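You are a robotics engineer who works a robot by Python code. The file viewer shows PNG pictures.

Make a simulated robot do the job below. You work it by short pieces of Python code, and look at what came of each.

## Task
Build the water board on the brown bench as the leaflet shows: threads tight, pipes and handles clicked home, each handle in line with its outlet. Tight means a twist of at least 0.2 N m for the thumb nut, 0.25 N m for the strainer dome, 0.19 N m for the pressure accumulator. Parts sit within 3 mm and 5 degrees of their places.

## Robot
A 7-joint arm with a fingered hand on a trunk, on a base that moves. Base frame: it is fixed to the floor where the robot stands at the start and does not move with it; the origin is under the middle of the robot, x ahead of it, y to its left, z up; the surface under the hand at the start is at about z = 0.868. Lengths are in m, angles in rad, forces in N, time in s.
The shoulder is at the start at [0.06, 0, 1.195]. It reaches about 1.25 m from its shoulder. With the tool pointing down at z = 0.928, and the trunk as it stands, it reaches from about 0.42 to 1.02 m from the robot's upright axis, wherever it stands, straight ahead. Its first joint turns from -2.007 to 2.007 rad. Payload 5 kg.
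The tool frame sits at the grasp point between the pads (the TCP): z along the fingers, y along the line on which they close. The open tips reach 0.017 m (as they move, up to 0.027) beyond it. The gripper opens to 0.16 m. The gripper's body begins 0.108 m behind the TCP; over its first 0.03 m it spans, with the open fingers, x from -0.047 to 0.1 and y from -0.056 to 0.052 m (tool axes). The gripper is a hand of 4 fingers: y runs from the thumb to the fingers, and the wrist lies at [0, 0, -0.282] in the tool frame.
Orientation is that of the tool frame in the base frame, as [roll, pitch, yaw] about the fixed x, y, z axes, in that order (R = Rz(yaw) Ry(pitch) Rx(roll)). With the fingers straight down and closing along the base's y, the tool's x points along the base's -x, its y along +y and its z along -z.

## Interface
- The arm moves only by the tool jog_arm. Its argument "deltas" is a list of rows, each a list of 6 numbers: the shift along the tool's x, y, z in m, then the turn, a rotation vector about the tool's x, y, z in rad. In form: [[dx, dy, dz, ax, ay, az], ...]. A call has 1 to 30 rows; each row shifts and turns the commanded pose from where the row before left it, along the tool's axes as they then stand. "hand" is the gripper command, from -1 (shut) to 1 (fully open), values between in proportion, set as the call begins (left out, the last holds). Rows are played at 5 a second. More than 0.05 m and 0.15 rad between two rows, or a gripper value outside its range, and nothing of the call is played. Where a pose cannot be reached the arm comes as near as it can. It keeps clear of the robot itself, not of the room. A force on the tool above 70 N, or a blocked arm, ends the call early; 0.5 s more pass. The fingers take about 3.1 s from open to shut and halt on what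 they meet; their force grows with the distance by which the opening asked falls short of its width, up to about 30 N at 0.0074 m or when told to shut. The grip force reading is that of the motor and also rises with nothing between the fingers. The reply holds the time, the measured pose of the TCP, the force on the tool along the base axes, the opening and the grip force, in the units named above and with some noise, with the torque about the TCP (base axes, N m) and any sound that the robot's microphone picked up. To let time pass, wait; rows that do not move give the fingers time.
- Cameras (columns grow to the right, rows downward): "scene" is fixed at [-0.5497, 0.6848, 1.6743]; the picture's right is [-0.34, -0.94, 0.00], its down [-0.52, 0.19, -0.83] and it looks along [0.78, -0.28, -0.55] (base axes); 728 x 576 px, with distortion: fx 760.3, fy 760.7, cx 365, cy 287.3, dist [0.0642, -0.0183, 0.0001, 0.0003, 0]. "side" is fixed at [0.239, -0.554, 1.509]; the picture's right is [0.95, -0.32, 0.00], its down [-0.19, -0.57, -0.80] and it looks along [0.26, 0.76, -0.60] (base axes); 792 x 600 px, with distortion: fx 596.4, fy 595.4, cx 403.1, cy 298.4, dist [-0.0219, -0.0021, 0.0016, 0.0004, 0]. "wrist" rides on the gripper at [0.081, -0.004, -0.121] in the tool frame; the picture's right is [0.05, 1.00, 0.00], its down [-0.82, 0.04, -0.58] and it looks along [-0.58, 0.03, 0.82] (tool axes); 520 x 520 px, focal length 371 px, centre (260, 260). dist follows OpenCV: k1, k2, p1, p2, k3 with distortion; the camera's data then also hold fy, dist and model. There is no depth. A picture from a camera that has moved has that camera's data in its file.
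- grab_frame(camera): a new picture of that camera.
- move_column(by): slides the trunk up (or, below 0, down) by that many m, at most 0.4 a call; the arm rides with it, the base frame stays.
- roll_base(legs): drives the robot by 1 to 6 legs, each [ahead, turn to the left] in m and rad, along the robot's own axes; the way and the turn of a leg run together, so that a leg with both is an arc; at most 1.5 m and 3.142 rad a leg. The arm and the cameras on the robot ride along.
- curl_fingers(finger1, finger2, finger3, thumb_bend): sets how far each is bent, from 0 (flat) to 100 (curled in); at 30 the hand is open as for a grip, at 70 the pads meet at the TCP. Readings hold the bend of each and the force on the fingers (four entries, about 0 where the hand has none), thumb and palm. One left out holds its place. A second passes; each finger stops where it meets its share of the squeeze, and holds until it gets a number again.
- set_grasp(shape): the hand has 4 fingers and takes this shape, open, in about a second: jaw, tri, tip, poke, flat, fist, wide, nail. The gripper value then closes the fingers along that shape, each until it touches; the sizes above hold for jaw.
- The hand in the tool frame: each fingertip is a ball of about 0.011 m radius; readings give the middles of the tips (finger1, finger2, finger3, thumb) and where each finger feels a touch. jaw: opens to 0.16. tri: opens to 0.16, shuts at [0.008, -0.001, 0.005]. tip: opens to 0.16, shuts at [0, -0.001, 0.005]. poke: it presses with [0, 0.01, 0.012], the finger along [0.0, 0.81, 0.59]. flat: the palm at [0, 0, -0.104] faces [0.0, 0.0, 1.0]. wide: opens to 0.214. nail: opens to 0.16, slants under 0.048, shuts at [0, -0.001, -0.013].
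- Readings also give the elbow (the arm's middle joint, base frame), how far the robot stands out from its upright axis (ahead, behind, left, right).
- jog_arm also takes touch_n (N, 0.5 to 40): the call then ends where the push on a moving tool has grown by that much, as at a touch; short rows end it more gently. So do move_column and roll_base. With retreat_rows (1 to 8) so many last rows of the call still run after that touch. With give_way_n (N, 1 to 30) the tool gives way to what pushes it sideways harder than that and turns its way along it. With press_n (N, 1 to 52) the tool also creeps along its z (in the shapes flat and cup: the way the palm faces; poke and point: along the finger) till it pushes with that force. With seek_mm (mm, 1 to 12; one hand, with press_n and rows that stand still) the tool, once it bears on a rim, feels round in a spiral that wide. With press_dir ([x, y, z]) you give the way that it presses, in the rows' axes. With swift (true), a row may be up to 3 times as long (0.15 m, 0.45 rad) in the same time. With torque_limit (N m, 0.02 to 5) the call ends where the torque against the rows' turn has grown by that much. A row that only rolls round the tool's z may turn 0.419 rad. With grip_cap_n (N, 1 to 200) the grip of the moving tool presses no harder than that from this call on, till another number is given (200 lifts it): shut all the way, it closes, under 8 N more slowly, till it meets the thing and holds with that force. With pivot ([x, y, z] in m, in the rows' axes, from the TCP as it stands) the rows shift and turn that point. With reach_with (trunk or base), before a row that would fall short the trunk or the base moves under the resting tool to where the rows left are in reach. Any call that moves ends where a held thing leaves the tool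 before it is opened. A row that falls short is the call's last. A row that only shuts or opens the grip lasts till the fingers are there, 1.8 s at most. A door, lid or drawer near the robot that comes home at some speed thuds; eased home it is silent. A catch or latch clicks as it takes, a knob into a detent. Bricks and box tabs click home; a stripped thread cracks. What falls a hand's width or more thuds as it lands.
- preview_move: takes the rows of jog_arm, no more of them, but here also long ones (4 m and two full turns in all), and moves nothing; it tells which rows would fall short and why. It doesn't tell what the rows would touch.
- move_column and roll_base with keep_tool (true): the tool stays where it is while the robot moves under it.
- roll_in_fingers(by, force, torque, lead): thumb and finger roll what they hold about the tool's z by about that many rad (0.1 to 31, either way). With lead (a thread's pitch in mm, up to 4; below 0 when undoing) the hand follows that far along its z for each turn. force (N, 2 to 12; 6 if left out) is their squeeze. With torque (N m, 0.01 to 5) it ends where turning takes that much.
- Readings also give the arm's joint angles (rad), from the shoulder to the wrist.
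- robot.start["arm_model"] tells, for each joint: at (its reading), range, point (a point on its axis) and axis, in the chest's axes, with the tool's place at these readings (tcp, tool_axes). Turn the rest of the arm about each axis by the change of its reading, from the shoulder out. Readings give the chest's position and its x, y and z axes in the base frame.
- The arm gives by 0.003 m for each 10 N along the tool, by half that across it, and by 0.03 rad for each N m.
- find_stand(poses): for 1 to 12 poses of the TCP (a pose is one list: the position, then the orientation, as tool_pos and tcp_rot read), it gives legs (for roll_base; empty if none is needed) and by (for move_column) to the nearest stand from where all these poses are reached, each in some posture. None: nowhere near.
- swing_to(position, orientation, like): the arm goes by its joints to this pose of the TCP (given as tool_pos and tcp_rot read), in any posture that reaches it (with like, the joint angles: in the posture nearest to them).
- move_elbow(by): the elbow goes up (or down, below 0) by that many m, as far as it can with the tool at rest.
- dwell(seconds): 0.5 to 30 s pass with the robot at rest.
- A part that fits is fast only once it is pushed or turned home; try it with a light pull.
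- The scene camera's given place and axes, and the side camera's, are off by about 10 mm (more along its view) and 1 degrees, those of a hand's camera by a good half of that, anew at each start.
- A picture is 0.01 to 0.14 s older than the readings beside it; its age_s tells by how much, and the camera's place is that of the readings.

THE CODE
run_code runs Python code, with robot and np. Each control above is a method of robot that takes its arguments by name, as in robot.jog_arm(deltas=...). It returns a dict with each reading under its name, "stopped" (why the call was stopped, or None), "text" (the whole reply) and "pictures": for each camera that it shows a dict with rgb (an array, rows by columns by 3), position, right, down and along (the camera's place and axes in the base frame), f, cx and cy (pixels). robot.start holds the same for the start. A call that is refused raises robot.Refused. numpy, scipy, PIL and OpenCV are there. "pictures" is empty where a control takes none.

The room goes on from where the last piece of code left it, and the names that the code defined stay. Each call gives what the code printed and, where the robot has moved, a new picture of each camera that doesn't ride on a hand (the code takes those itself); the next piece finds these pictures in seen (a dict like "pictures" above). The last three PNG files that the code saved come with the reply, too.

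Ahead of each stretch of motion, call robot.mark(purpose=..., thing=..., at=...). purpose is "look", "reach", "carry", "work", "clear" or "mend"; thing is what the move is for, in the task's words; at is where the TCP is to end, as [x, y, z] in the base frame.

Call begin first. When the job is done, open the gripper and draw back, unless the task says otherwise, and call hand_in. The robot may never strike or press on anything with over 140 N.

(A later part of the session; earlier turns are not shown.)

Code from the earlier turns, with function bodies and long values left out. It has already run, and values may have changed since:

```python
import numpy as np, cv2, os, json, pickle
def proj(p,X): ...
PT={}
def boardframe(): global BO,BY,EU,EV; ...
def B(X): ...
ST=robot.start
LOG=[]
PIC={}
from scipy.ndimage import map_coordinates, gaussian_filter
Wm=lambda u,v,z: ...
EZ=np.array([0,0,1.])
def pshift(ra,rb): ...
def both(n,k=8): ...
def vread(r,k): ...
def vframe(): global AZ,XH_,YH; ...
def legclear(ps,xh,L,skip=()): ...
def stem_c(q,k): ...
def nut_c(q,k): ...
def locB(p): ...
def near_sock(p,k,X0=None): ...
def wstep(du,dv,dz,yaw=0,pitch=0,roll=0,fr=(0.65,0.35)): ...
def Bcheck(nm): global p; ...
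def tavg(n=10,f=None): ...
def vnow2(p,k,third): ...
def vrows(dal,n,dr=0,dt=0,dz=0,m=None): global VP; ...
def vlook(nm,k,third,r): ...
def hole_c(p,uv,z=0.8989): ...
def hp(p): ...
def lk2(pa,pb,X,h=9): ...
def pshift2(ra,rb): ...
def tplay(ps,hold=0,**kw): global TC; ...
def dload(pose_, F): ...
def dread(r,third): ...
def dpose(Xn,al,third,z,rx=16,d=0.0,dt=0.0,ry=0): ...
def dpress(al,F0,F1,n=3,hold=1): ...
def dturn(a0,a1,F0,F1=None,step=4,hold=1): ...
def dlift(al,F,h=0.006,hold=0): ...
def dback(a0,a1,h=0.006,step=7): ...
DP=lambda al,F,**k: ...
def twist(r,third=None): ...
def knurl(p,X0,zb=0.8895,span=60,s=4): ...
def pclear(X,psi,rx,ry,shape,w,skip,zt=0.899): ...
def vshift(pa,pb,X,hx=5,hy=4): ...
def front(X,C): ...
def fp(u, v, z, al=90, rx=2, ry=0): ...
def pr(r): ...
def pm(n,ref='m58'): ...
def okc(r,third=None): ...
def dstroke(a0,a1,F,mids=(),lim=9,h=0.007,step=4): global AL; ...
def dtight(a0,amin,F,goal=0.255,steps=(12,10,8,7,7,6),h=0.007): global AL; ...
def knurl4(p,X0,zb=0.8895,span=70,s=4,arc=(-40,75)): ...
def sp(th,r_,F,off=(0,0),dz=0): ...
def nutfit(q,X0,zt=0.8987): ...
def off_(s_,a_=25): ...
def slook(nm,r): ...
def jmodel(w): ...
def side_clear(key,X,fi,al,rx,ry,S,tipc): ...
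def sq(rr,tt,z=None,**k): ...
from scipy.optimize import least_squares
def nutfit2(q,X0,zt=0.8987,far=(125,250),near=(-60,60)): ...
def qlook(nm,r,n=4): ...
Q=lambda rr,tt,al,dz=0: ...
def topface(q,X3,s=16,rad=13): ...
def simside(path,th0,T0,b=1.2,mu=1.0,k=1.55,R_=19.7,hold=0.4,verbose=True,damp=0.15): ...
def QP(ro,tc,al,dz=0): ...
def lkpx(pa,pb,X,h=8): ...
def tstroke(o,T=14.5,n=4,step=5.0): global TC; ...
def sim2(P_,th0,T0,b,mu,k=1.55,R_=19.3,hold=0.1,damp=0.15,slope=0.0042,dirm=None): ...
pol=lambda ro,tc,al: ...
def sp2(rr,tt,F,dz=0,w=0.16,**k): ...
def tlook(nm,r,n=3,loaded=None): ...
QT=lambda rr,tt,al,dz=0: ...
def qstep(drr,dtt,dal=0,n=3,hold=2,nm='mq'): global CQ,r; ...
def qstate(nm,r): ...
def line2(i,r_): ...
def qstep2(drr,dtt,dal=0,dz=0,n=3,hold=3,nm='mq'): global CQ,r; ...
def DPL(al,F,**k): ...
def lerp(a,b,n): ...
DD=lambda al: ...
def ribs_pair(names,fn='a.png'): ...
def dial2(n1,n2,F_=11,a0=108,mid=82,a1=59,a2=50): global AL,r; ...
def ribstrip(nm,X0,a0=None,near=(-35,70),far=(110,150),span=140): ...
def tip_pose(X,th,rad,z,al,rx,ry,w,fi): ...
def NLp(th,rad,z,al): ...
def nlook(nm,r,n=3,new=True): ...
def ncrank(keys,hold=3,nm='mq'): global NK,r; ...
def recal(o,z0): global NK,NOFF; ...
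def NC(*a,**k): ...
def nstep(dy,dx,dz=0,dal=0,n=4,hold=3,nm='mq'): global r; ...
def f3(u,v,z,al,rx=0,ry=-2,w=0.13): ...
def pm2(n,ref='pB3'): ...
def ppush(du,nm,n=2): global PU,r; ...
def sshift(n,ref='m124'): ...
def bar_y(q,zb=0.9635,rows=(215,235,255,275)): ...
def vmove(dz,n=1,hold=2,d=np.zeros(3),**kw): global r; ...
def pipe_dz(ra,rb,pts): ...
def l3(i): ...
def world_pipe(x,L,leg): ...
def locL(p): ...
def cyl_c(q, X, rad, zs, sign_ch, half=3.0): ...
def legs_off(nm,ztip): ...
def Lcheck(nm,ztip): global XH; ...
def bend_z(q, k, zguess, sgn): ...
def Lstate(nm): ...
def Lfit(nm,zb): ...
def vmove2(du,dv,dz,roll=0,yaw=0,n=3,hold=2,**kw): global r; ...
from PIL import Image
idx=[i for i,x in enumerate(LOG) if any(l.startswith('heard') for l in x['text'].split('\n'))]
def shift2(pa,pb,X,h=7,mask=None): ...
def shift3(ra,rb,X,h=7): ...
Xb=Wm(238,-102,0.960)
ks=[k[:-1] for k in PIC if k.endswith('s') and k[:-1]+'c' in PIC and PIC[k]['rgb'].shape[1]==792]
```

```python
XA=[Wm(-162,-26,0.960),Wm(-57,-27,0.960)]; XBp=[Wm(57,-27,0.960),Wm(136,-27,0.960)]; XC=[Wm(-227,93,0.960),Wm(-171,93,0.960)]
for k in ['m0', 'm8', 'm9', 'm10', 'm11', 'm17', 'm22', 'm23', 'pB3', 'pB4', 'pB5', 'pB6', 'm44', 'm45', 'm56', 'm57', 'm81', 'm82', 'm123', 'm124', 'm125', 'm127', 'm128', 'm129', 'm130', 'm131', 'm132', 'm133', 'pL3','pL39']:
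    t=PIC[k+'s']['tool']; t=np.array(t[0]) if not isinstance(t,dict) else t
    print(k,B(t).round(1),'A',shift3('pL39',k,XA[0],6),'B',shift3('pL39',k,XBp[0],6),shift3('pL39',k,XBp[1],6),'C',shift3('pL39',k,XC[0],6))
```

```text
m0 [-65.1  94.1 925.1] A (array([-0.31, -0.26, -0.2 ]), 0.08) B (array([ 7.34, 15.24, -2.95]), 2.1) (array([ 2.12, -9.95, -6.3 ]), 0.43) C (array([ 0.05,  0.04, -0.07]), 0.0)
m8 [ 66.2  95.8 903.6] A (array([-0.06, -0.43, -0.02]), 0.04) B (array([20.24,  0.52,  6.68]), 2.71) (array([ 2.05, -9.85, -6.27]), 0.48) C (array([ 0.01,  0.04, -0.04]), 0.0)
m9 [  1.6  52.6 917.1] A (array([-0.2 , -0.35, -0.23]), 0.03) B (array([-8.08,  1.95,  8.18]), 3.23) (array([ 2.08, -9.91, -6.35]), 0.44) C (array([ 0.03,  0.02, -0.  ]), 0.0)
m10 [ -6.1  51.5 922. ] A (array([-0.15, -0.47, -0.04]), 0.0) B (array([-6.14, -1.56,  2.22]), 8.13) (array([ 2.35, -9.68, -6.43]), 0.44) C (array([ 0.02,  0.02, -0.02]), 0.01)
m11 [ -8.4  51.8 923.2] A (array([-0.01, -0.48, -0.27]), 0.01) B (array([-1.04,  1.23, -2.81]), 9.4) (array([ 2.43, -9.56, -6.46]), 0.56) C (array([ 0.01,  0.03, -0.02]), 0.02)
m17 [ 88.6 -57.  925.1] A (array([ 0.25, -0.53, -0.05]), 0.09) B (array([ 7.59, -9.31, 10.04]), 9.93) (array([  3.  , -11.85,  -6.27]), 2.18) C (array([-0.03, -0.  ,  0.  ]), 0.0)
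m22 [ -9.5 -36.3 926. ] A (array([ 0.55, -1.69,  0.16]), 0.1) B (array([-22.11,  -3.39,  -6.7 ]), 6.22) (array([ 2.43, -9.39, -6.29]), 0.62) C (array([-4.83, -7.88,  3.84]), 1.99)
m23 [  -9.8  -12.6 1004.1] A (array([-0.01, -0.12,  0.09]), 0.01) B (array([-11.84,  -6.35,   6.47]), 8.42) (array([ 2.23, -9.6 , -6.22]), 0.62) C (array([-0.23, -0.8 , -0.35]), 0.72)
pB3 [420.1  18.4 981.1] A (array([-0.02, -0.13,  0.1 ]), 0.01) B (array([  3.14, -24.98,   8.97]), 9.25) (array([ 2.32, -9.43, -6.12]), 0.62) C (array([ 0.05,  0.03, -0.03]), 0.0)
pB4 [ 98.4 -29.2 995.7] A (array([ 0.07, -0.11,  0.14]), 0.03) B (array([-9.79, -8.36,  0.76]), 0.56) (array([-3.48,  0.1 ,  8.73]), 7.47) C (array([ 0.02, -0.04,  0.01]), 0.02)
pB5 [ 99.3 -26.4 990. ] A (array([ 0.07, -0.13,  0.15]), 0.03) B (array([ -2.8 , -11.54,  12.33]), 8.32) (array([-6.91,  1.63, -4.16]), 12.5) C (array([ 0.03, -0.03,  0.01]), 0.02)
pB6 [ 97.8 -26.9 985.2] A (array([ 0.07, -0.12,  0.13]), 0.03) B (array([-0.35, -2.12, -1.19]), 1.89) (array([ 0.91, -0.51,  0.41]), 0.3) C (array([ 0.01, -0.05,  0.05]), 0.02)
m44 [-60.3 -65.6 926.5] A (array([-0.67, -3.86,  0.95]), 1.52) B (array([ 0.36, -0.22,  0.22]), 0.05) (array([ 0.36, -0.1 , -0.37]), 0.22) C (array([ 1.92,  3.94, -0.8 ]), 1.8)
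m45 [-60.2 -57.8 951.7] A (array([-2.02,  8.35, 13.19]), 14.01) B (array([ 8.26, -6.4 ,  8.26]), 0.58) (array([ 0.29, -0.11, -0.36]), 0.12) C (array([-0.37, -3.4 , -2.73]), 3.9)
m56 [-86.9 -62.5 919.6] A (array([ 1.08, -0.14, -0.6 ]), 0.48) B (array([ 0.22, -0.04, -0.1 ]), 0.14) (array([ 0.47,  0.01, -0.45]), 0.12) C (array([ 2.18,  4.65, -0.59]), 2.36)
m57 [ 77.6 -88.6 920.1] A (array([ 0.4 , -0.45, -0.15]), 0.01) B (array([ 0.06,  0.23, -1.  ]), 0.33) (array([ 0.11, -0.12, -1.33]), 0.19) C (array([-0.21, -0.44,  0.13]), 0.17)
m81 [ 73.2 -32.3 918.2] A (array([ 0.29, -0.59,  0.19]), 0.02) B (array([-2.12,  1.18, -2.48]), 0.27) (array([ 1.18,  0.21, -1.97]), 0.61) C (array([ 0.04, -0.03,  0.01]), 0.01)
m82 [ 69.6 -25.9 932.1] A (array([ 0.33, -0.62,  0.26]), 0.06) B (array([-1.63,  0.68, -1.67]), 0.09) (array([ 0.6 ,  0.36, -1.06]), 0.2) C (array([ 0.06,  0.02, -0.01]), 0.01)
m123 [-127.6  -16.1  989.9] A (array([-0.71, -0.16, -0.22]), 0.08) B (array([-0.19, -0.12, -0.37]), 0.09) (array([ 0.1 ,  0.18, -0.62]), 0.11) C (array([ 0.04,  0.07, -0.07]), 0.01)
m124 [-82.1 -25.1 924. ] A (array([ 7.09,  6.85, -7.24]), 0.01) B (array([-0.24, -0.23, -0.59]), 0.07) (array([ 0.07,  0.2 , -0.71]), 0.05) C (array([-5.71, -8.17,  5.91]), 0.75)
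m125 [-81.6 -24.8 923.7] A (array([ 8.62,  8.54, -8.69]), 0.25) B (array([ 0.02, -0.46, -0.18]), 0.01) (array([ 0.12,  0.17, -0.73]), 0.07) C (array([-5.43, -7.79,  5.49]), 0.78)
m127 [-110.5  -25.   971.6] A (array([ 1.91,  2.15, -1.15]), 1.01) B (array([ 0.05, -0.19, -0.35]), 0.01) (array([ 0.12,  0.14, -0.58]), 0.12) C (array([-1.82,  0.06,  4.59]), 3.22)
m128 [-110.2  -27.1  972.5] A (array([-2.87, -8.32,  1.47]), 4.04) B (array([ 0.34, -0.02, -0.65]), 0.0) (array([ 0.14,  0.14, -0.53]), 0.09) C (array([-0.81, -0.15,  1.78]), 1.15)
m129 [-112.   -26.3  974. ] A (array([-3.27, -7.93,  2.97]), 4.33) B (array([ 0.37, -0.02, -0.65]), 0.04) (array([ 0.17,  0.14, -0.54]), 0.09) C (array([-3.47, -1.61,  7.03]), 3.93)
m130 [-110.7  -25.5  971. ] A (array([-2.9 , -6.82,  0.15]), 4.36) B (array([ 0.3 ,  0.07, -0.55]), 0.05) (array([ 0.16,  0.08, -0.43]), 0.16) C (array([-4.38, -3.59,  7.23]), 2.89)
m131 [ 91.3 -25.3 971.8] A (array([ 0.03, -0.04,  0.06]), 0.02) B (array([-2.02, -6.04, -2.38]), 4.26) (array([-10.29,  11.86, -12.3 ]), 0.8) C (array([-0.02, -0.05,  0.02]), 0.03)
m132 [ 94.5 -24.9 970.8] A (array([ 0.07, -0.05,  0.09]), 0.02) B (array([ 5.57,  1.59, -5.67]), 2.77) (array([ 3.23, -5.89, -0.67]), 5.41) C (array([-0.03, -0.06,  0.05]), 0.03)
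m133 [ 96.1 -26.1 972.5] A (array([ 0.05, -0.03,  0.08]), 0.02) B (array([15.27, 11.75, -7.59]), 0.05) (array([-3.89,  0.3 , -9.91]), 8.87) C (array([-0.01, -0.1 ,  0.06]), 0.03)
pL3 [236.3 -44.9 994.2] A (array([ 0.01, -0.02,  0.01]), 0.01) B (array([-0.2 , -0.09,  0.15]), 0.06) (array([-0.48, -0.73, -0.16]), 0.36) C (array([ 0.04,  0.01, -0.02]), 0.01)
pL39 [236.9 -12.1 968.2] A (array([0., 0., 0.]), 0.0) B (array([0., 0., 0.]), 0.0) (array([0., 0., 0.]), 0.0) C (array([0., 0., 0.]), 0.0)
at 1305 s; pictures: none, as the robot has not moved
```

```python
done=set()
for i in idx:
    if i<340:
        for j in range(i-2,i+3):
            if j not in done: print(l3(j)); done.add(j)
        print()
for i in list(range(560,580)):
    x=LOG[i]; F=np.array(x.get('mean force') or x['wrist_force']); T=np.array(x['ft_torque']); print(i,np.round([F@EU,F@EV,F[2]],2),np.round([T@EU,T@EV,T[2]],2),np.round(np.array(x['fingertips'])[:,1]*1000,1))
```

```text
251 t736.1 (-197.6,94.8,979.9) w7.8 F(0.2,-0.4,-0.8) mz None ff[2.3, 3.3, 2.6, 0.0] tz[8, 8, 8, 6] [] stopped in row 7: the force on
252 t736.7 (-197.8,94.9,980.0) w7.1 F(0.6,-0.1,-2.0) mz -1.5 ff[6.1, 7.2, 6.4, 0.0] tz[8, 7, 8, 7] [] 
253 t738.9 (-198.5,95.1,971.1) w8.8 F(1.4,-0.7,4.4) mz None ff[7.3, 8.3, 8.3, 0.1] tz[8, 8, 6, 6] ['heard: snap'] stopped in row 8: the force on
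254 t740.5 (-198.6,95.0,971.0) w8.7 F(1.7,0.0,5.4) mz None ff[8.8, 10.1, 9.7, 0.0] tz[8, 7, 7, 6] [] stopped in row 5: the force on
255 t741.8 (-198.8,96.0,971.1) w8.6 F(1.1,0.3,-8.7) mz -7.93 ff[7.0, 8.2, 7.5, 0.0] tz[8, 8, 8, 6] [] 

287 t798.7 (-129.6,-25.4,977.6) w8.4 F(-29.2,1.7,17.1) mz 17.61 ff[10.5, 10.0, 9.5, 0.0] tz[6, 6, 6, 4] [] 
288 t800.2 (-131.3,-27.5,971.4) w8.4 F(-21.6,0.9,11.9) mz 12.2 ff[9.0, 9.9, 10.2, 0.0] tz[7, 5, 4, 4] [] 
289 t801.5 (-134.5,-26.2,968.9) w8.4 F(1.7,0.0,8.2) mz 8.91 ff[7.8, 9.8, 10.6, 0.0] tz[7, 5, 5, 4] ['heard: snap'] 
290 t802.8 (-133.7,-26.6,970.8) w7.9 F(0.6,1.8,0.8) mz -0.1 ff[7.4, 9.3, 9.5, 0.0] tz[7, 6, 6, 4] ['heard: pop'] 
291 t804.6 (-134.3,-26.4,970.6) w26.0 F(-0.1,0.3,0.5) mz -0.1 ff[0.1, 0.0, 0.0, 0.0] tz[] [] 

292 t806.0 (-108.4,-27.8,975.8) w26.0 F(-0.1,0.2,0.8) mz 0.21 ff[0.0, 0.0, 0.0, 0.0] tz[] [] 

293 t807.5 (-109.2,-27.0,971.3) w9.7 F(-0.5,0.9,-0.4) mz 0.22 ff[6.3, 7.3, 6.8, 0.0] tz[4, 5, 6, 3] [] 
294 t808.7 (-109.1,-27.2,977.6) w9.8 F(1.1,1.0,-1.6) mz -0.65 ff[6.5, 7.3, 6.8, 0.1] tz[5, 5, 5, 4] [] 
295 t810.8 (-109.2,-26.2,966.5) w11.2 F(1.2,-1.0,3.1) mz None ff[6.8, 7.6, 7.3, 0.1] tz[4, 4, 3, 3] ['heard: snap'] stopped in row 7: the force on
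296 t812.0 (-109.8,-27.4,970.7) w11.1 F(0.9,0.7,-1.5) mz -0.69 ff[6.7, 7.3, 6.9, 0.1] tz[5, 4, 5, 4] ['heard: pop'] 
297 t812.7 (-109.2,-26.4,975.5) w11.1 F(0.6,0.1,-0.4) mz None ff[6.5, 7.3, 6.9, 0.1] tz[5, 4, 5, 3] [] 

298 t813.8 (-108.2,-26.0,967.8) w11.1 F(4.1,1.3,2.7) mz 2.68 ff[6.8, 7.6, 7.4, 0.0] tz[4, 4, 5, 3] ['heard: snap'] 

299 t814.5 (-108.1,-26.1,967.6) w11.1 F(1.8,1.1,5.9) mz 5.2 ff[7.1, 7.8, 7.4, 0.1] tz[4, 4, 5, 3] [] 
300 t815.2 (-108.1,-26.1,967.3) w11.2 F(1.5,2.4,10.7) mz 10.47 ff[7.2, 8.0, 7.3, 0.0] tz[4, 4, 5, 2] [] 

305 t818.7 (-109.2,-26.9,965.4) w11.8 F(2.4,1.1,21.9) mz 21.52 ff[8.0, 8.6, 7.8, 0.1] tz[3, 3, 2, 2] [] 
306 t819.4 (-109.2,-26.8,964.6) w12.2 F(3.7,-1.3,22.2) mz 22.87 ff[7.7, 8.4, 7.8, 0.0] tz[3, 3, 4, 2] [] 
307 t820.5 (-109.7,-26.7,955.8) w5.4 F(0.3,-0.8,-1.6) mz -0.39 ff[1.5, 0.0, 2.0, 0.0] tz[-10, None, -8, None] ['heard: pop'] 
308 t822.4 (-109.8,-26.3,955.9) w25.2 F(1.0,0.0,-0.9) mz -0.53 ff[0.0, 0.0, 0.0, 0.0] tz[] [] 
309 t823.5 (-109.1,-27.6,972.4) w25.2 F(0.1,0.5,0.2) mz -0.36 ff[0.0, 0.0, 0.0, 0.0] tz[] [] 

310 t825.3 (-108.3,-25.8,979.6) w2.9 F(0.1,0.1,0.5) mz 0.85 ff[1.8, 0.8, 2.1, 0.0] tz[11, 11, 10, 11] [] 
311 t826.6 (-110.1,-26.4,977.7) w2.9 F(0.6,0.2,3.1) mz None ff[1.7, 1.1, 2.0, 0.0] tz[10, 10, 10, 10] [] stopped in row 4: the force on
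312 t827.3 (-109.5,-26.2,977.2) w2.9 F(0.2,4.7,7.5) mz 6.66 ff[2.8, 1.8, 3.1, 0.0] tz[9, 10, 10, 9] ['heard: snap'] 
313 t828.8 (-108.2,-26.8,971.0) w17.3 F(-0.9,0.0,0.8) mz None ff[0.0, 0.1, 0.0, 0.0] tz[] ['heard: pop'] 
314 t829.8 (-97.6,11.2,1029.3) w21.6 F(0.3,0.3,0.3) mz None ff[0.1, 0.0, 0.0, 0.0] tz[] [] 

315 t830.7 (-97.5,10.9,1029.5) w159.9 F(-0.6,-0.4,0.6) mz None ff[0.0, 0.1, 0.0, 0.0] tz[] [] 

560 [-0.34  0.59  8.85] [-0.   -0.01 -0.07] [ 12.   11.7  13.5 -17.4]
561 [-0.39  0.15 10.75] [-0.11 -0.05 -0.13] [ 12.   11.7  13.5 -17.4]
562 [0.09 2.08 9.19] [-0.16 -0.02  0.05] [ 11.5  11.7  12.9 -17.4]
563 [-0.02  0.93  0.14] [ 0.01 -0.02  0.04] [ 12.2  11.7  12.9 -17.4]
564 [ 0.18  0.27 -0.22] [-0.03  0.    0.04] [ 11.3  11.7  12.9 -17.4]
565 [0.99 1.66 0.26] [-0.02 -0.04  0.01] [ 11.3  11.7  12.9 -17.4]
566 [-0.26  1.72 -1.61] [-0.04  0.02  0.09] [ 11.3  12.4  12.9 -17.4]
567 [-0.35 -0.24 -2.57] [-0.03  0.03  0.05] [ 11.3  12.4  12.9 -17.4]
568 [ 0.56 -1.08 -4.03] [-0.01 -0.01  0.04] [ 12.3  12.4  12.9 -17.4]
569 [ 0.1  -0.91 -1.39] [0.04 0.   0.02] [ 12.3  12.4  12.9 -17.4]
570 [-0.12 -1.8   1.8 ] [ 0.07 -0.07  0.07] [ 11.8  12.3  11.7 -17.4]
571 [0.34 0.74 8.81] [-0.07 -0.02  0.02] [ 12.5  12.3  11.7 -17.4]
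572 [-0.21  1.08 10.22] [-0.16 -0.01  0.01] [ 11.3  12.3  12.9 -17.4]
573 [-0.06  0.75  9.86] [-0.11  0.   -0.02] [ 11.3  12.3  12.9 -17.4]
574 [-0.72  1.87 10.8 ] [-0.17  0.01 -0.03] [ 11.3  12.3  12.9 -17.4]
575 [-0.71  2.06 12.82] [-0.18  0.   -0.05] [ 11.3  12.3  12.9 -17.4]
576 [-0.44  3.97 18.45] [-0.07  0.02  0.03] [ 11.3  12.3  12.9 -16.1]
577 [ 0.06  3.38 -4.17] [ 0.01 -0.   -0.02] [ 12.   13.5  12.9 -17. ]
578 [-0.53  0.53 -8.06] [ 0.01 -0.03  0.01] [ 12.   13.5  12.9 -17. ]
579 [ 1.02  1.55 -3.75] [-0.   -0.03 -0.04] [ 12.   11.5  12.9 -17. ]
at 1305 s; pictures: none, as the robot has not moved
```

```python
for i in [563,568,573,574,575,576]:
    print(i,[l for l in LOG[i]['text'].split('\n') if not any(l.startswith(p) for p in ['tool_pos','tcp_rot','wrist_force','ft_','gripper','grip_f','shape','bend','finger','touch','joint','elbow','trunk','robot x','stands','chest'])])
g=robot.grab_frame(camera='side'); print({k:v for k,v in g.items() if k!='pictures'})
```

```text
563 ['time: 1288.2', 'mean force: [0.85, 0.39, 0.14]', 'stops so far: 1, the hardest at 86 N']
568 ['time: 1293.5', 'mean force: [-0.77, -0.94, -4.03]', 'stops so far: 1, the hardest at 86 N']
573 ['time: 1299.2', 'mean force: [0.67, 0.35, 9.86]', 'stops so far: 1, the hardest at 86 N']
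574 ['time: 1300.3', 'mean force: [1.43, 1.4, 10.8]', 'stops so far: 1, the hardest at 86 N']
575 ['time: 1301.4', 'mean force: [1.61, 1.47, 12.82]', 'stops so far: 1, the hardest at 86 N']
576 ['time: 1302.3', 'mean force: [3.47, 1.97, 18.45]', 'stops so far: 1, the hardest at 86 N']
{'stopped': None, 'text': 'taken', 'taken': ''}
at 1305 s; pictures: none, as the robot has not moved
```

```python
vmove2(0.8,0.3,3.5,n=2,hold=3,grip_cap_n=28)
both('pL40',8)
print(shift3('pL36','pL40',Xb,8))
x=Lfit('pL40',0.964)
```

```text
580 t1306.3 (236.8,-12.1,968.6) w6.4 F(-0.0,-0.1,-8.4) mz -8.02 ff[8.8, 8.8, 7.6, 0.0] tz[5, 5, 6, 4] []  [-0.04, 0.04, -0.02]
(array([-0.89,  0.08,  0.1 ]), 0.24)
rot [0.039 0.01  0.005] L 169.6 near tip [ 238.3 -107.4  915.9] far tip [239.4  62.2 914.3] [(232, 0.18), (54, 0.56), (52, 0.41)]
at 1306 s; pictures: scene, side
```

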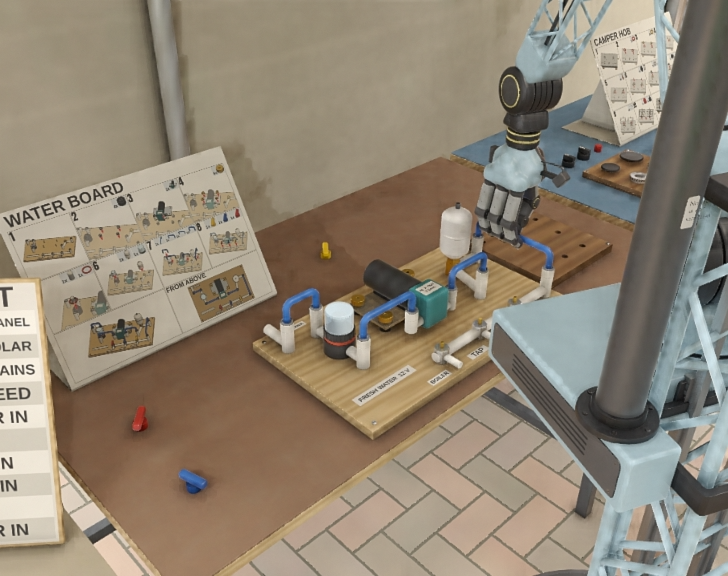

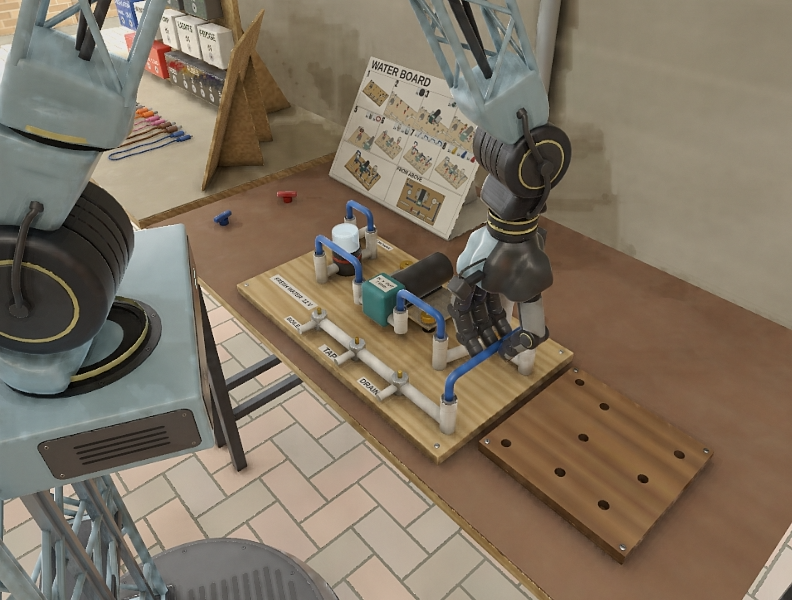

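```python
vmove2(0.5,0.0,1.5,n=1,hold=3)
both('pL41',8)
print(shift3('pL36','pL41',Xb,8))
```

```text
581 t1307.2 (238.0,-12.1,968.1) w6.4 F(-0.2,0.7,-8.4) mz -9.4 ff[8.7, 8.9, 7.5, 0.1] tz[5, 5, 6, 5] []  [0.05, -0.02, 0.01]
(array([-0.23, -0.12,  0.46]), 0.07)
at 1307 s; pictures: scene, side
```

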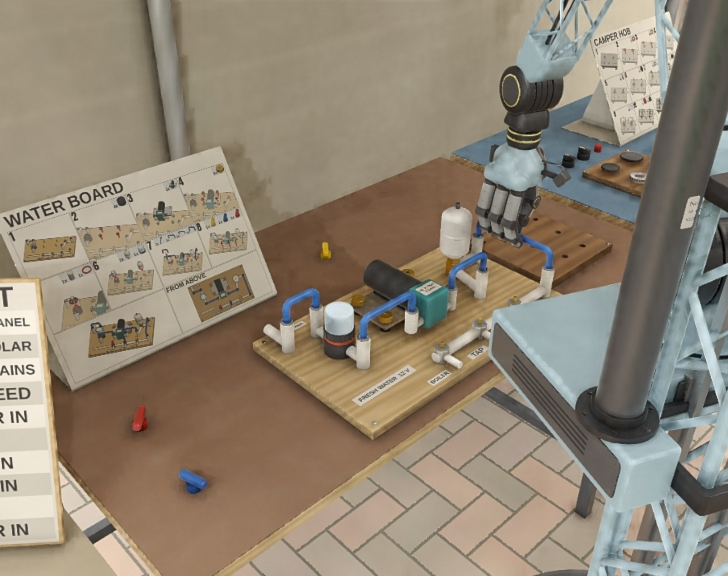

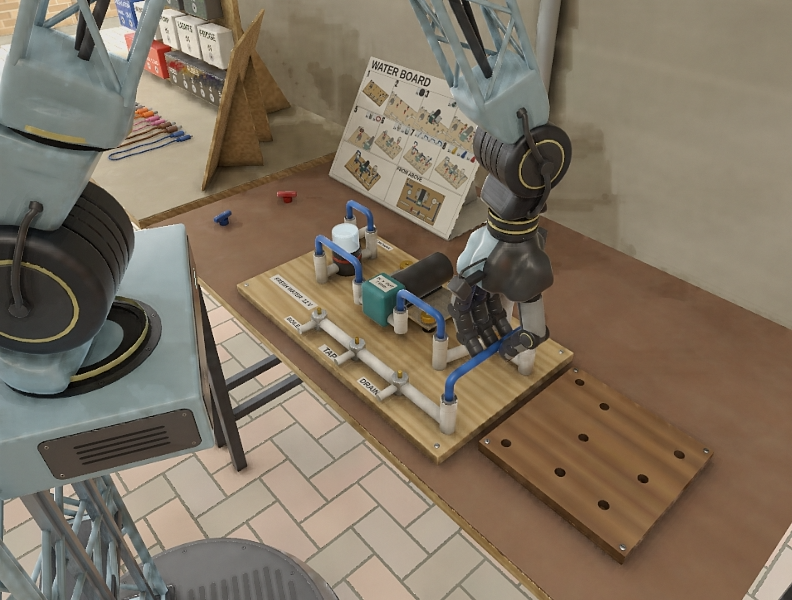

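```python
vmove2(0.0,0.0,1.5,n=1,hold=3)
both('pL42',8)
print(shift3('pL36','pL42',Xb,8))
x=Lfit('pL42',0.965)
```

```text
582 t1308.3 (237.6,-11.8,970.3) w6.3 F(-1.1,-1.0,-10.2) mz -9.97 ff[8.8, 8.8, 7.6, 0.0] tz[5, 5, 5, 4] []  [0.03, -0.01, -0.01]
(array([-0.07, -0.54,  1.85]), 0.1)
rot [ 0.028 -0.003  0.005] L 169.6 near tip [ 238.3 -107.3  917.3] far tip [239.3  62.3 917.8] [(233, 0.25), (54, 0.54), (50, 0.51)]
at 1308 s; pictures: scene, side
```

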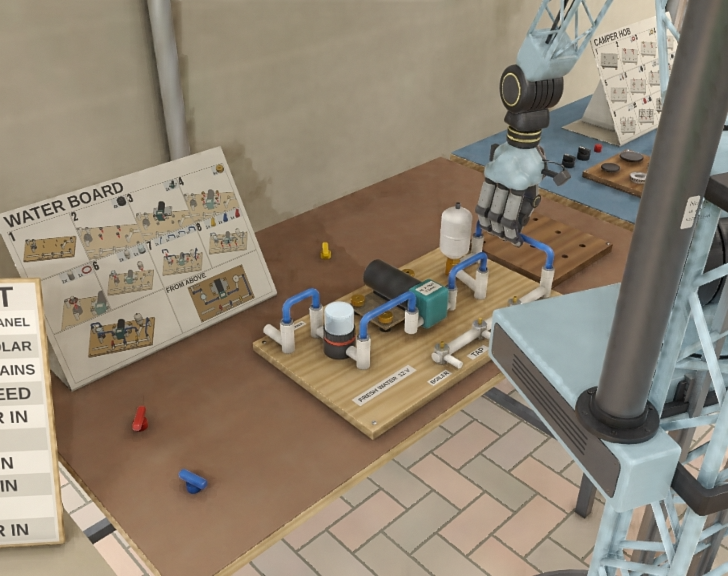

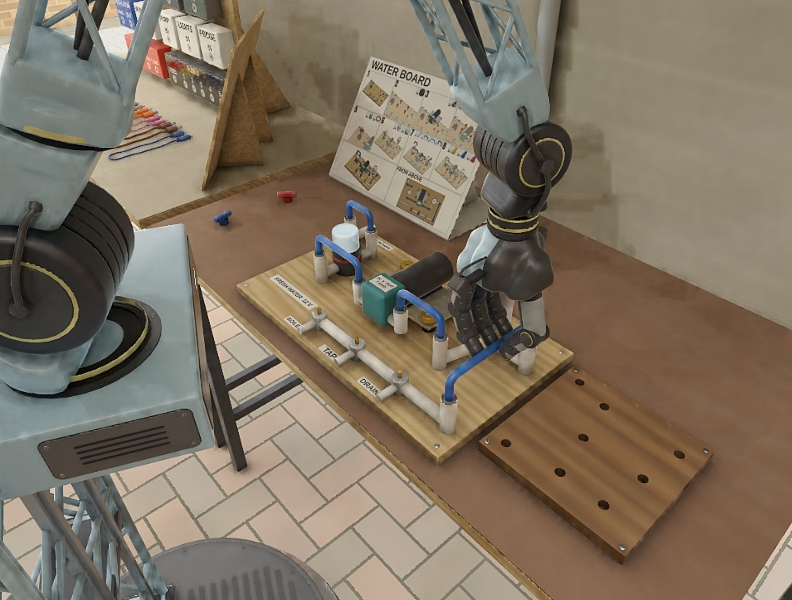

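```python
robot.mark(purpose='mend',thing='long blue pipe',at=[0.551,-0.021,0.985])
vmove2(0.0,0.3,3.0,roll=-0.008,n=2,hold=2)
both('pL43',8); print(shift3('pL36','pL43',Xb,8))
x=Lfit('pL43',0.968); print(ST['tcp_rot'], ST['mean force'])
```

```text
583 t1309.2 (237.2,-10.9,977.2) w6.3 F(-0.4,-0.2,-2.4) mz -2.7 ff[9.1, 8.8, 7.9, 0.1] tz[5, 5, 5, 4] []  [0.01, 0.01, -0.06]
(array([0.02, 0.45, 9.61]), 0.2)
rot [-0.007  0.012  0.001] L 169.6 near tip [ 237.8 -107.4  925.2] far tip [238.2  62.2 923.1] [(234, 0.15), (54, 0.78), (54, 0.38)]
[3.141, 0.007, -2.759] [-0.99, -0.14, -2.7]
at 1309 s; pictures: scene, side
```

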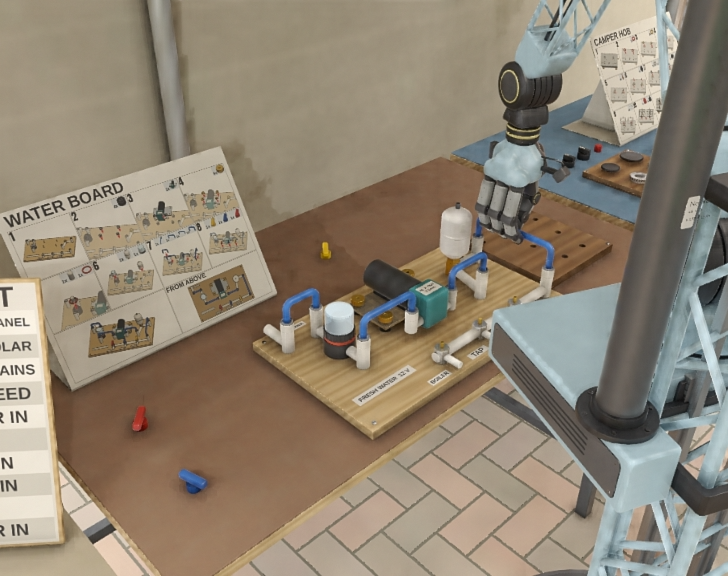

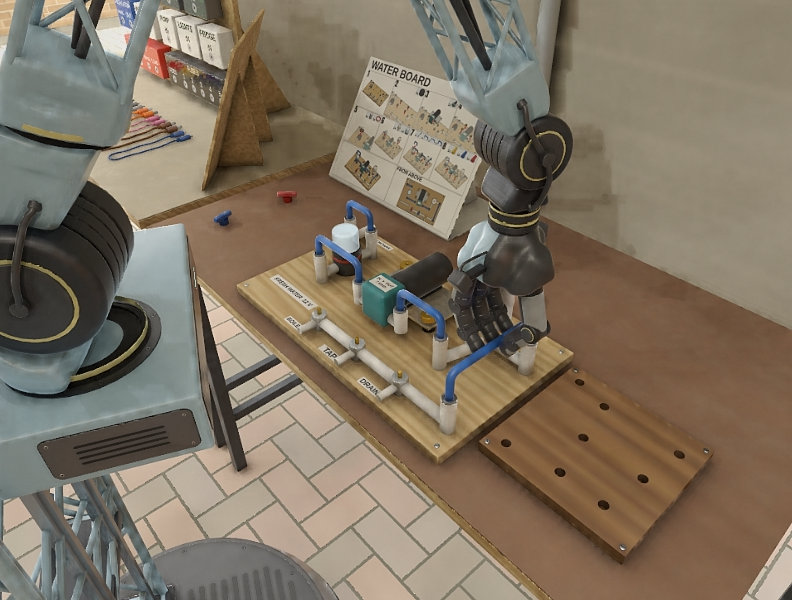

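```python
vmove2(0.0,0.0,7.0,roll=0.0,n=2,hold=2)
both('pL44',8); print(shift3('pL36','pL44',Xb+EZ*0.006,12))
x=Lfit('pL44',0.981); print(ST['tcp_rot'], ST['mean force'])
Image.fromarray(PIC['pL44']['rgb']).resize((1040,1040),Image.LANCZOS).save('a.png')
def crop(q,X,h,s):
    u=proj(q,X); im=Image.fromarray(q['rgb']).crop((int(u[0]-h),int(u[1]-h),int(u[0]+h),int(u[1]+h))); return im.resize((2*h*s,2*h*s),Image.BICUBIC)
W_=Image.new('RGB',(1200,1200))
for i,(c,k) in enumerate([('s','sMan'),('c','sMan'),('s','sAccOut'),('c','sAccOut')]): W_.paste(crop(PIC['pL44'+c],PT[k],30,10),((i%2)*600,(i//2)*600))
W_.save('b.png')
```

```text
584 t1310.1 (236.1,-11.4,984.1) w6.3 F(-0.1,-0.4,-0.3) mz -0.52 ff[9.2, 8.8, 7.9, 0.0] tz[5, 5, 5, 4] ['heard: pop']  [0.03, 0.01, -0.03]
(array([-0.56, -0.14, 16.94]), 0.43)
rot [0.039 0.009 0.   ] L 169.6 near tip [ 239.  -107.7  932.3] far tip [239.2  61.9 930.8] [(233, 0.21), (54, 0.57), (50, 0.2)]
[3.141, 0.007, -2.759] [0.11, -0.13, -0.52]
at 1310 s; pictures: scene, side, a.png, b.png
```

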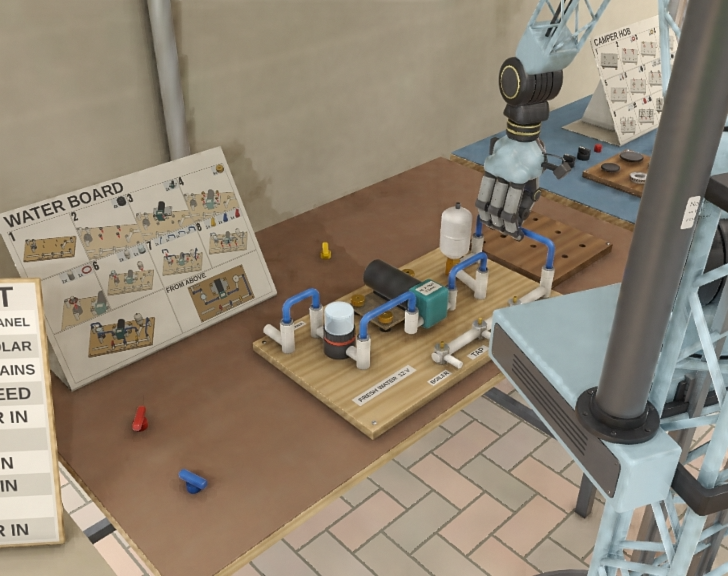

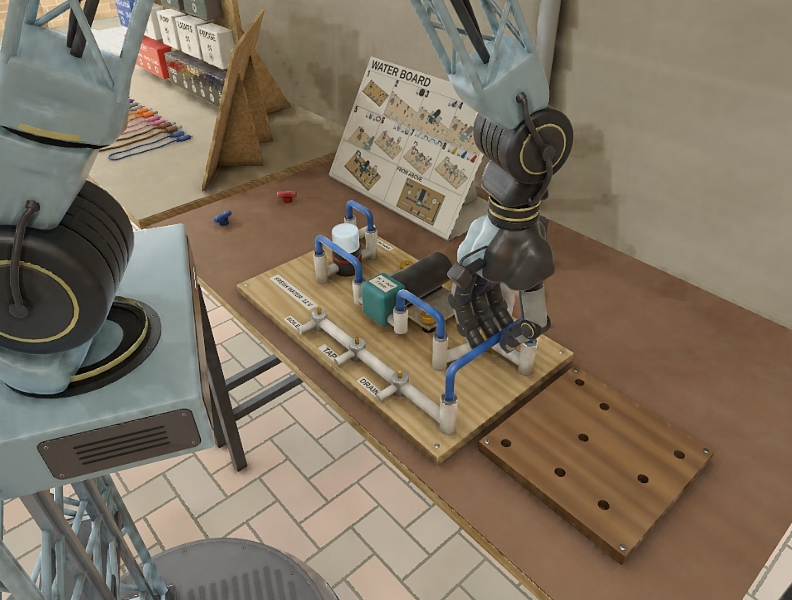

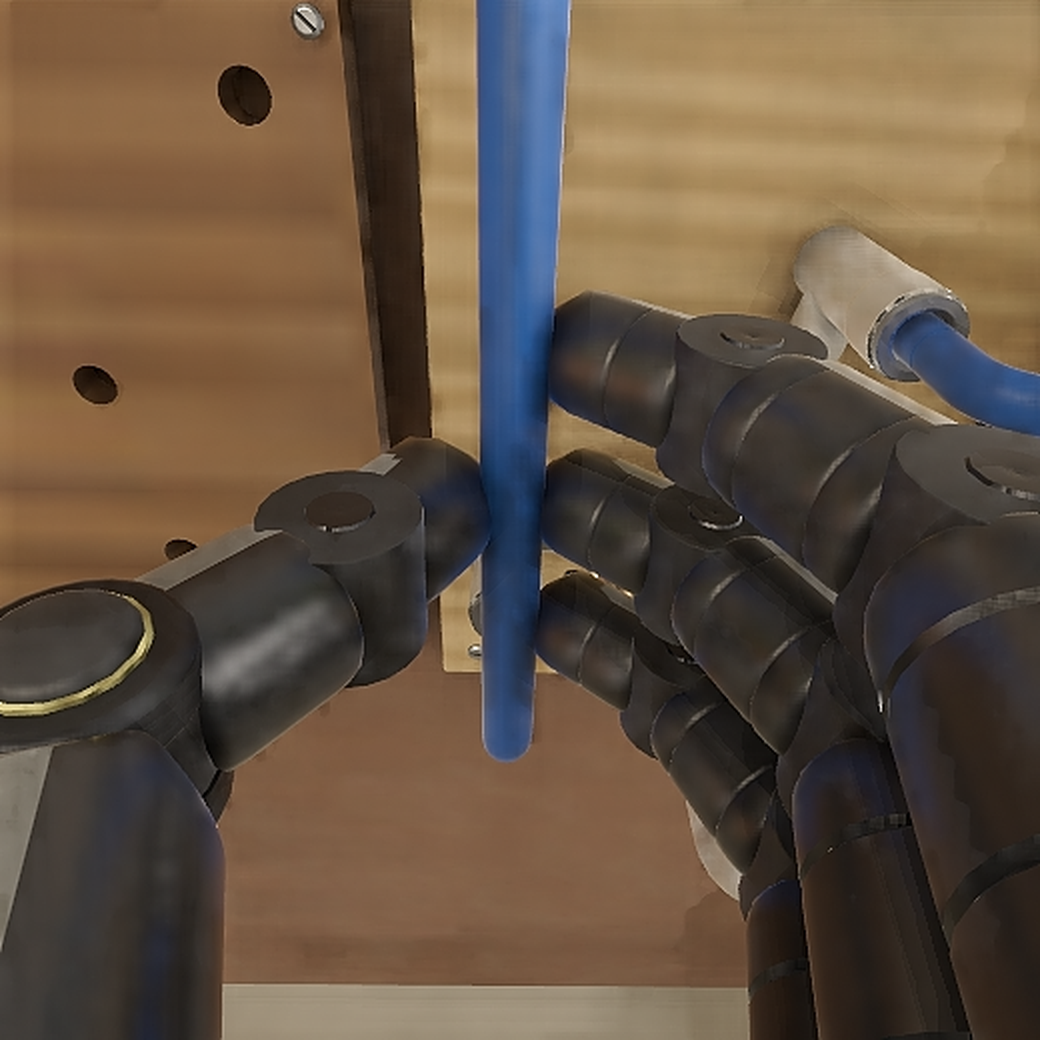

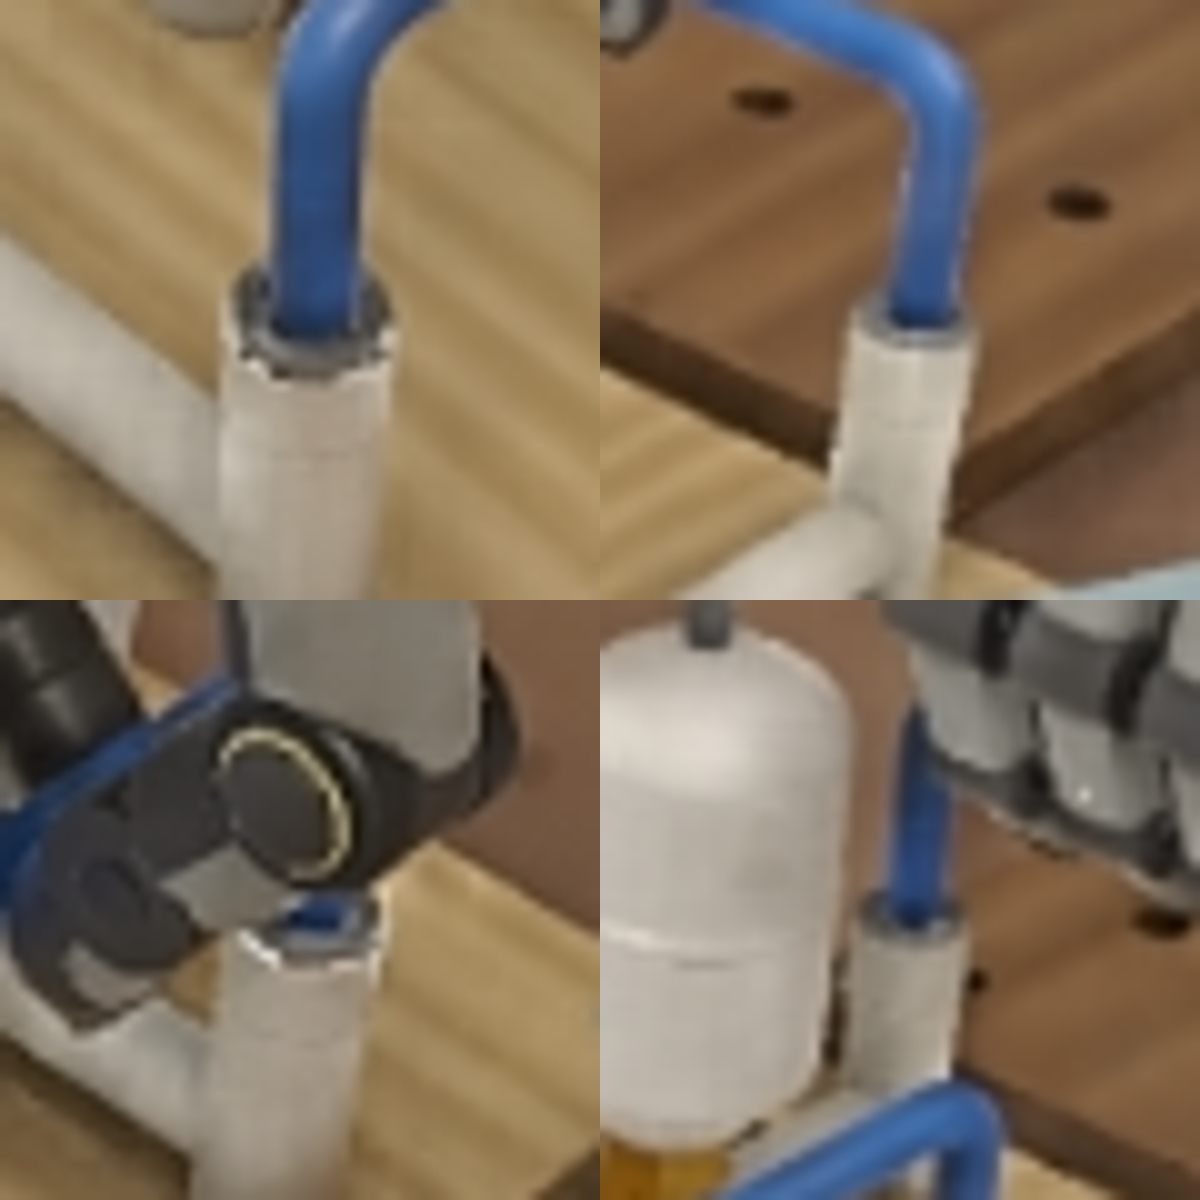

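```python
def shiftg(ra,rb,X,h=7):
    A=[];b=[]
    for c in 'sc':
        pa=PIC[ra+c]; pb=PIC[rb+c]; d=lk2(pa,pb,X,h=h); Y=X+(d[0]*EU+d[1]*EV)/1000; du=proj(pa,Y)-proj(pa,X)
        J=np.array([proj(pa,X+e*0.001)-proj(pa,X) for e in (EU,EV,EZ)]).T
        A.append(J); b.append(du)
    A=np.vstack(A); b=np.concatenate(b); x=np.linalg.lstsq(A,b,rcond=None)[0]; return x.round(2),round(float(np.linalg.norm(A@x-b)),2)
for k in ['pL4','pL10','pL17','pL18','pL22','pL24','pL31','pL36','pL38','pL41','pL42','pL43','pL44']:
    print(k,'sock',shiftg('pL39',k,Wm(238,-107,0.90),8),'Bl',shift3('pL39',k,XBp[0],6),'Br',shift3('pL39',k,XBp[1],6),'A',shift3('pL39',k,XA[0],6))
```

```text
pL4 sock (array([ 0.01,  0.01, -0.04]), 0.01) Bl (array([-0.24, -0.09,  0.17]), 0.07) Br (array([-0.36, -0.45, -0.08]), 0.21) A (array([-0.01, -0.03,  0.01]), 0.01)
pL10 sock (array([-0.02,  0.  , -0.02]), 0.0) Bl (array([-0.24, -0.11,  0.15]), 0.06) Br (array([-15.21,  -9.51,  12.22]), 1.39) A (array([-0.01, -0.01,  0.  ]), 0.01)
pL17 sock (array([-0.01,  0.  , -0.02]), 0.0) Bl (array([ 0.02, -0.  ,  0.01]), 0.01) Br (array([ 0.01,  0.  , -0.01]), 0.02) A (array([ 0.  , -0.  , -0.02]), 0.0)
pL18 sock (array([-0.01,  0.01, -0.01]), 0.0) Bl (array([-0.01, -0.01, -0.  ]), 0.01) Br (array([-0.01,  0.02, -0.05]), 0.02) A (array([-0.01, -0.01, -0.  ]), 0.0)
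pL22 sock (array([-0.01,  0.01, -0.01]), 0.0) Bl (array([-0.02, -0.01,  0.01]), 0.02) Br (array([-0.01,  0.01, -0.05]), 0.03) A (array([-0.01,  0.  , -0.01]), 0.0)
pL24 sock (array([ 0.  ,  0.  , -0.01]), 0.0) Bl (array([-0.02, -0.02,  0.03]), 0.01) Br (array([-0.04, -0.  , -0.01]), 0.02) A (array([-0.02, -0.01,  0.  ]), 0.0)
pL31 sock (array([ 0.  , -0.  ,  0.01]), 0.0) Bl (array([-0.04, -0.04,  0.02]), 0.0) Br (array([ 0.02, -0.04,  0.02]), 0.0) A (array([ 0.01, -0.01,  0.  ]), 0.0)
pL36 sock (array([ 0.  ,  0.01, -0.  ]), 0.01) Bl (array([-0.03, -0.03,  0.02]), 0.01) Br (array([-0.02, -0.01, -0.02]), 0.01) A (array([-0.01, -0.02,  0.01]), 0.0)
pL38 sock (array([ 0.,  0., -0.]), 0.01) Bl (array([-0.01, -0.02,  0.05]), 0.0) Br (array([ 0.02, -0.01,  0.02]), 0.01) A (array([-0.01,  0.  , -0.02]), 0.0)
pL41 sock (array([0.01, 0.01, 0.01]), 0.0) Bl (array([-0.01, -0.02,  0.02]), 0.0) Br (array([ 0.01, -0.02, -0.01]), 0.02) A (array([-0.01, -0.02,  0.01]), 0.01)
pL42 sock (array([ 0.01,  0.01, -0.01]), 0.0) Bl (array([ 0.  ,  0.  , -0.01]), 0.01) Br (array([-0.01, -0.04,  0.01]), 0.02) A (array([ 0.  , -0.01,  0.01]), 0.01)
pL43 sock (array([-0.02,  0.  , -0.02]), 0.0) Bl (array([ 0.01, -0.  ,  0.  ]), 0.01) Br (array([ 0.  ,  0.01, -0.02]), 0.0) A (array([-0.01, -0.01, -0.01]), 0.0)
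pL44 sock (array([-0.02, -0.  , -0.03]), 0.01) Bl (array([ 0.  ,  0.03, -0.01]), 0.02) Br (array([-0.02,  0.06, -0.07]), 0.02) A (array([ 0.01, -0.01,  0.  ]), 0.0)
at 1310 s; pictures: none, as the robot has not moved
```

```python
robot.mark(purpose='work',thing='long blue pipe',at=[0.551,-0.021,0.968])
vmove2(0.0,0.3,-7.0,roll=0.0,n=3,hold=2,grip_cap_n=22)
both('pL45',8); print(shift3('pL36','pL45',Xb+EZ*0.003,12))
x=Lfit('pL45',0.974); print(ST['tcp_rot'], ST['mean force'])
```

```text
585 t1311.2 (237.2,-10.9,976.8) w7.0 F(0.2,0.5,3.4) mz 2.67 ff[8.8, 8.4, 7.2, 0.1] tz[4, 5, 4, 4] []  [-0.05, 0.0, -0.02]
(array([-0.21,  0.82, 11.83]), 0.62)
rot [-0.047  0.012 -0.002] L 169.6 near tip [ 236.8 -107.1  927. ] far tip [236.6  62.5 925.1] [(237, 0.15), (54, 1.34), (52, 0.52)]
[-3.141, 0.007, -2.759] [0.07, -0.2, 2.67]
at 1311 s; pictures: scene, side
```

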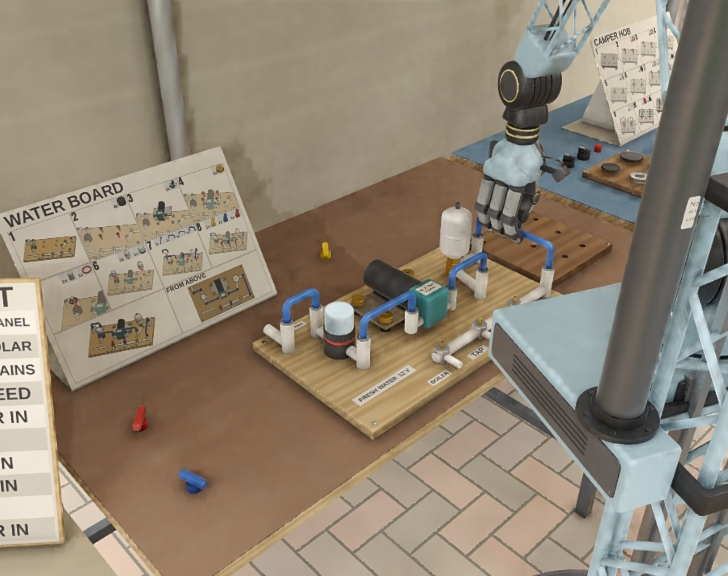

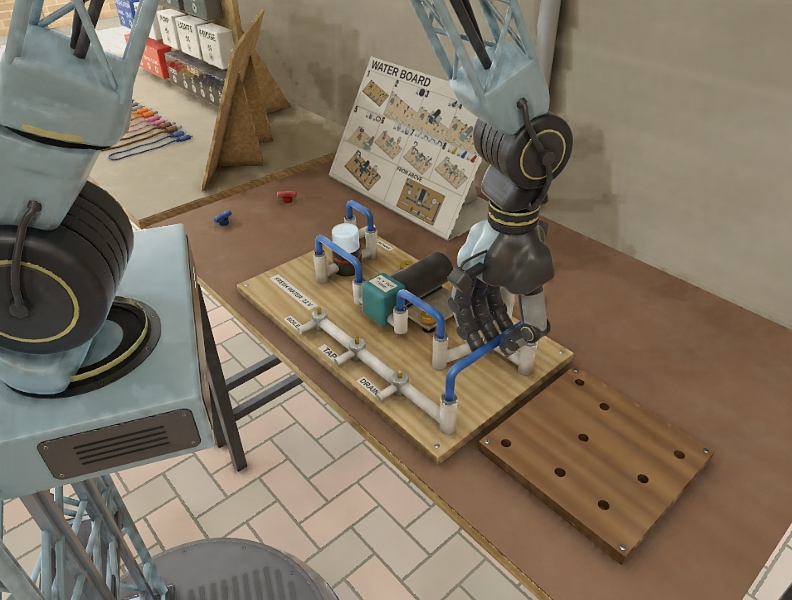

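```python
vmove2(0.0,-0.3,-6.0,roll=0.004,n=3,hold=2)
both('pL46',8); print(shift3('pL36','pL46',Xb+EZ*0.002,10))
x=Lfit('pL46',0.970); print(ST['tcp_rot'], ST['mean force'])
```

```text
586 t1312.3 (237.5,-11.0,973.0) w7.1 F(-0.7,1.4,4.7) mz 5.74 ff[8.9, 8.2, 7.2, 0.0] tz[4, 5, 6, 4] []  [-0.04, 0.05, 0.0]
(array([0.18, 0.84, 7.59]), 0.37)
rot [-0.04   0.028 -0.   ] L 169.6 near tip [ 237.2 -107.4  923.3] far tip [237.2  62.1 918.6] [(234, 0.16), (54, 1.16), (52, 0.33)]
[-3.141, 0.007, -2.759] [1.38, 1.09, 5.74]
at 1312 s; pictures: scene, side
```

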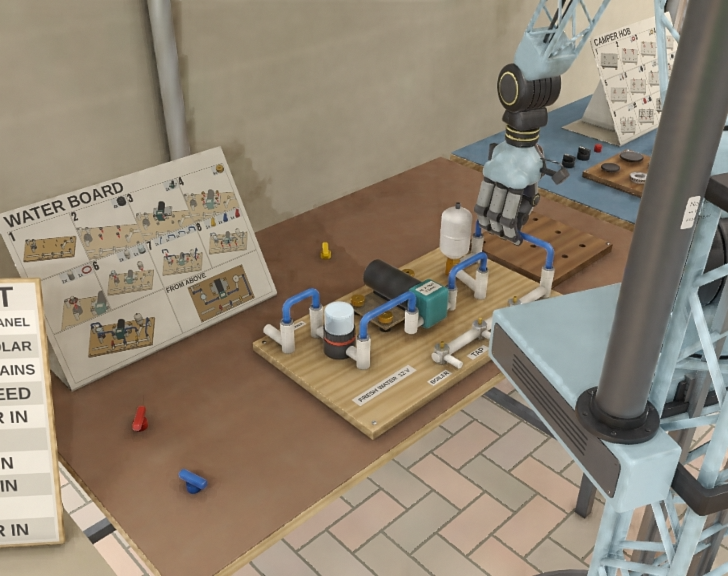

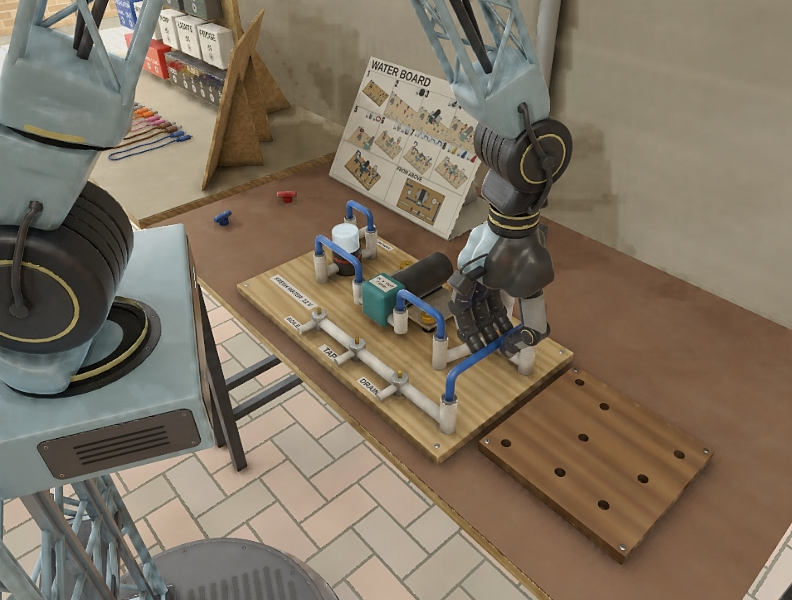

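```python
vmove2(0.0,-0.6,-4.0,roll=0.018,n=3,hold=2,grip_cap_n=26)
both('pL47',8); print(shift3('pL36','pL47',Xb+EZ*0.001,9))
x=Lfit('pL47',0.968); print(ST['tcp_rot'], ST['mean force'])
```

```text
587 t1313.4 (236.5,-10.4,970.4) w7.3 F(-0.5,1.7,10.1) mz 10.63 ff[9.7, 8.8, 8.2, 0.0] tz[4, 5, 5, 4] []  [-0.05, 0.14, -0.06]
(array([0.47, 0.55, 5.94]), 0.25)
rot [-0.017  0.035 -0.002] L 169.6 near tip [ 237.8 -107.6  922.1] far tip [237.7  61.9 916.3] [(238, 0.16), (54, 0.82), (52, 0.45)]
[3.138, 0.02, -2.76] [1.32, 1.67, 10.63]
at 1313 s; pictures: scene, side
```

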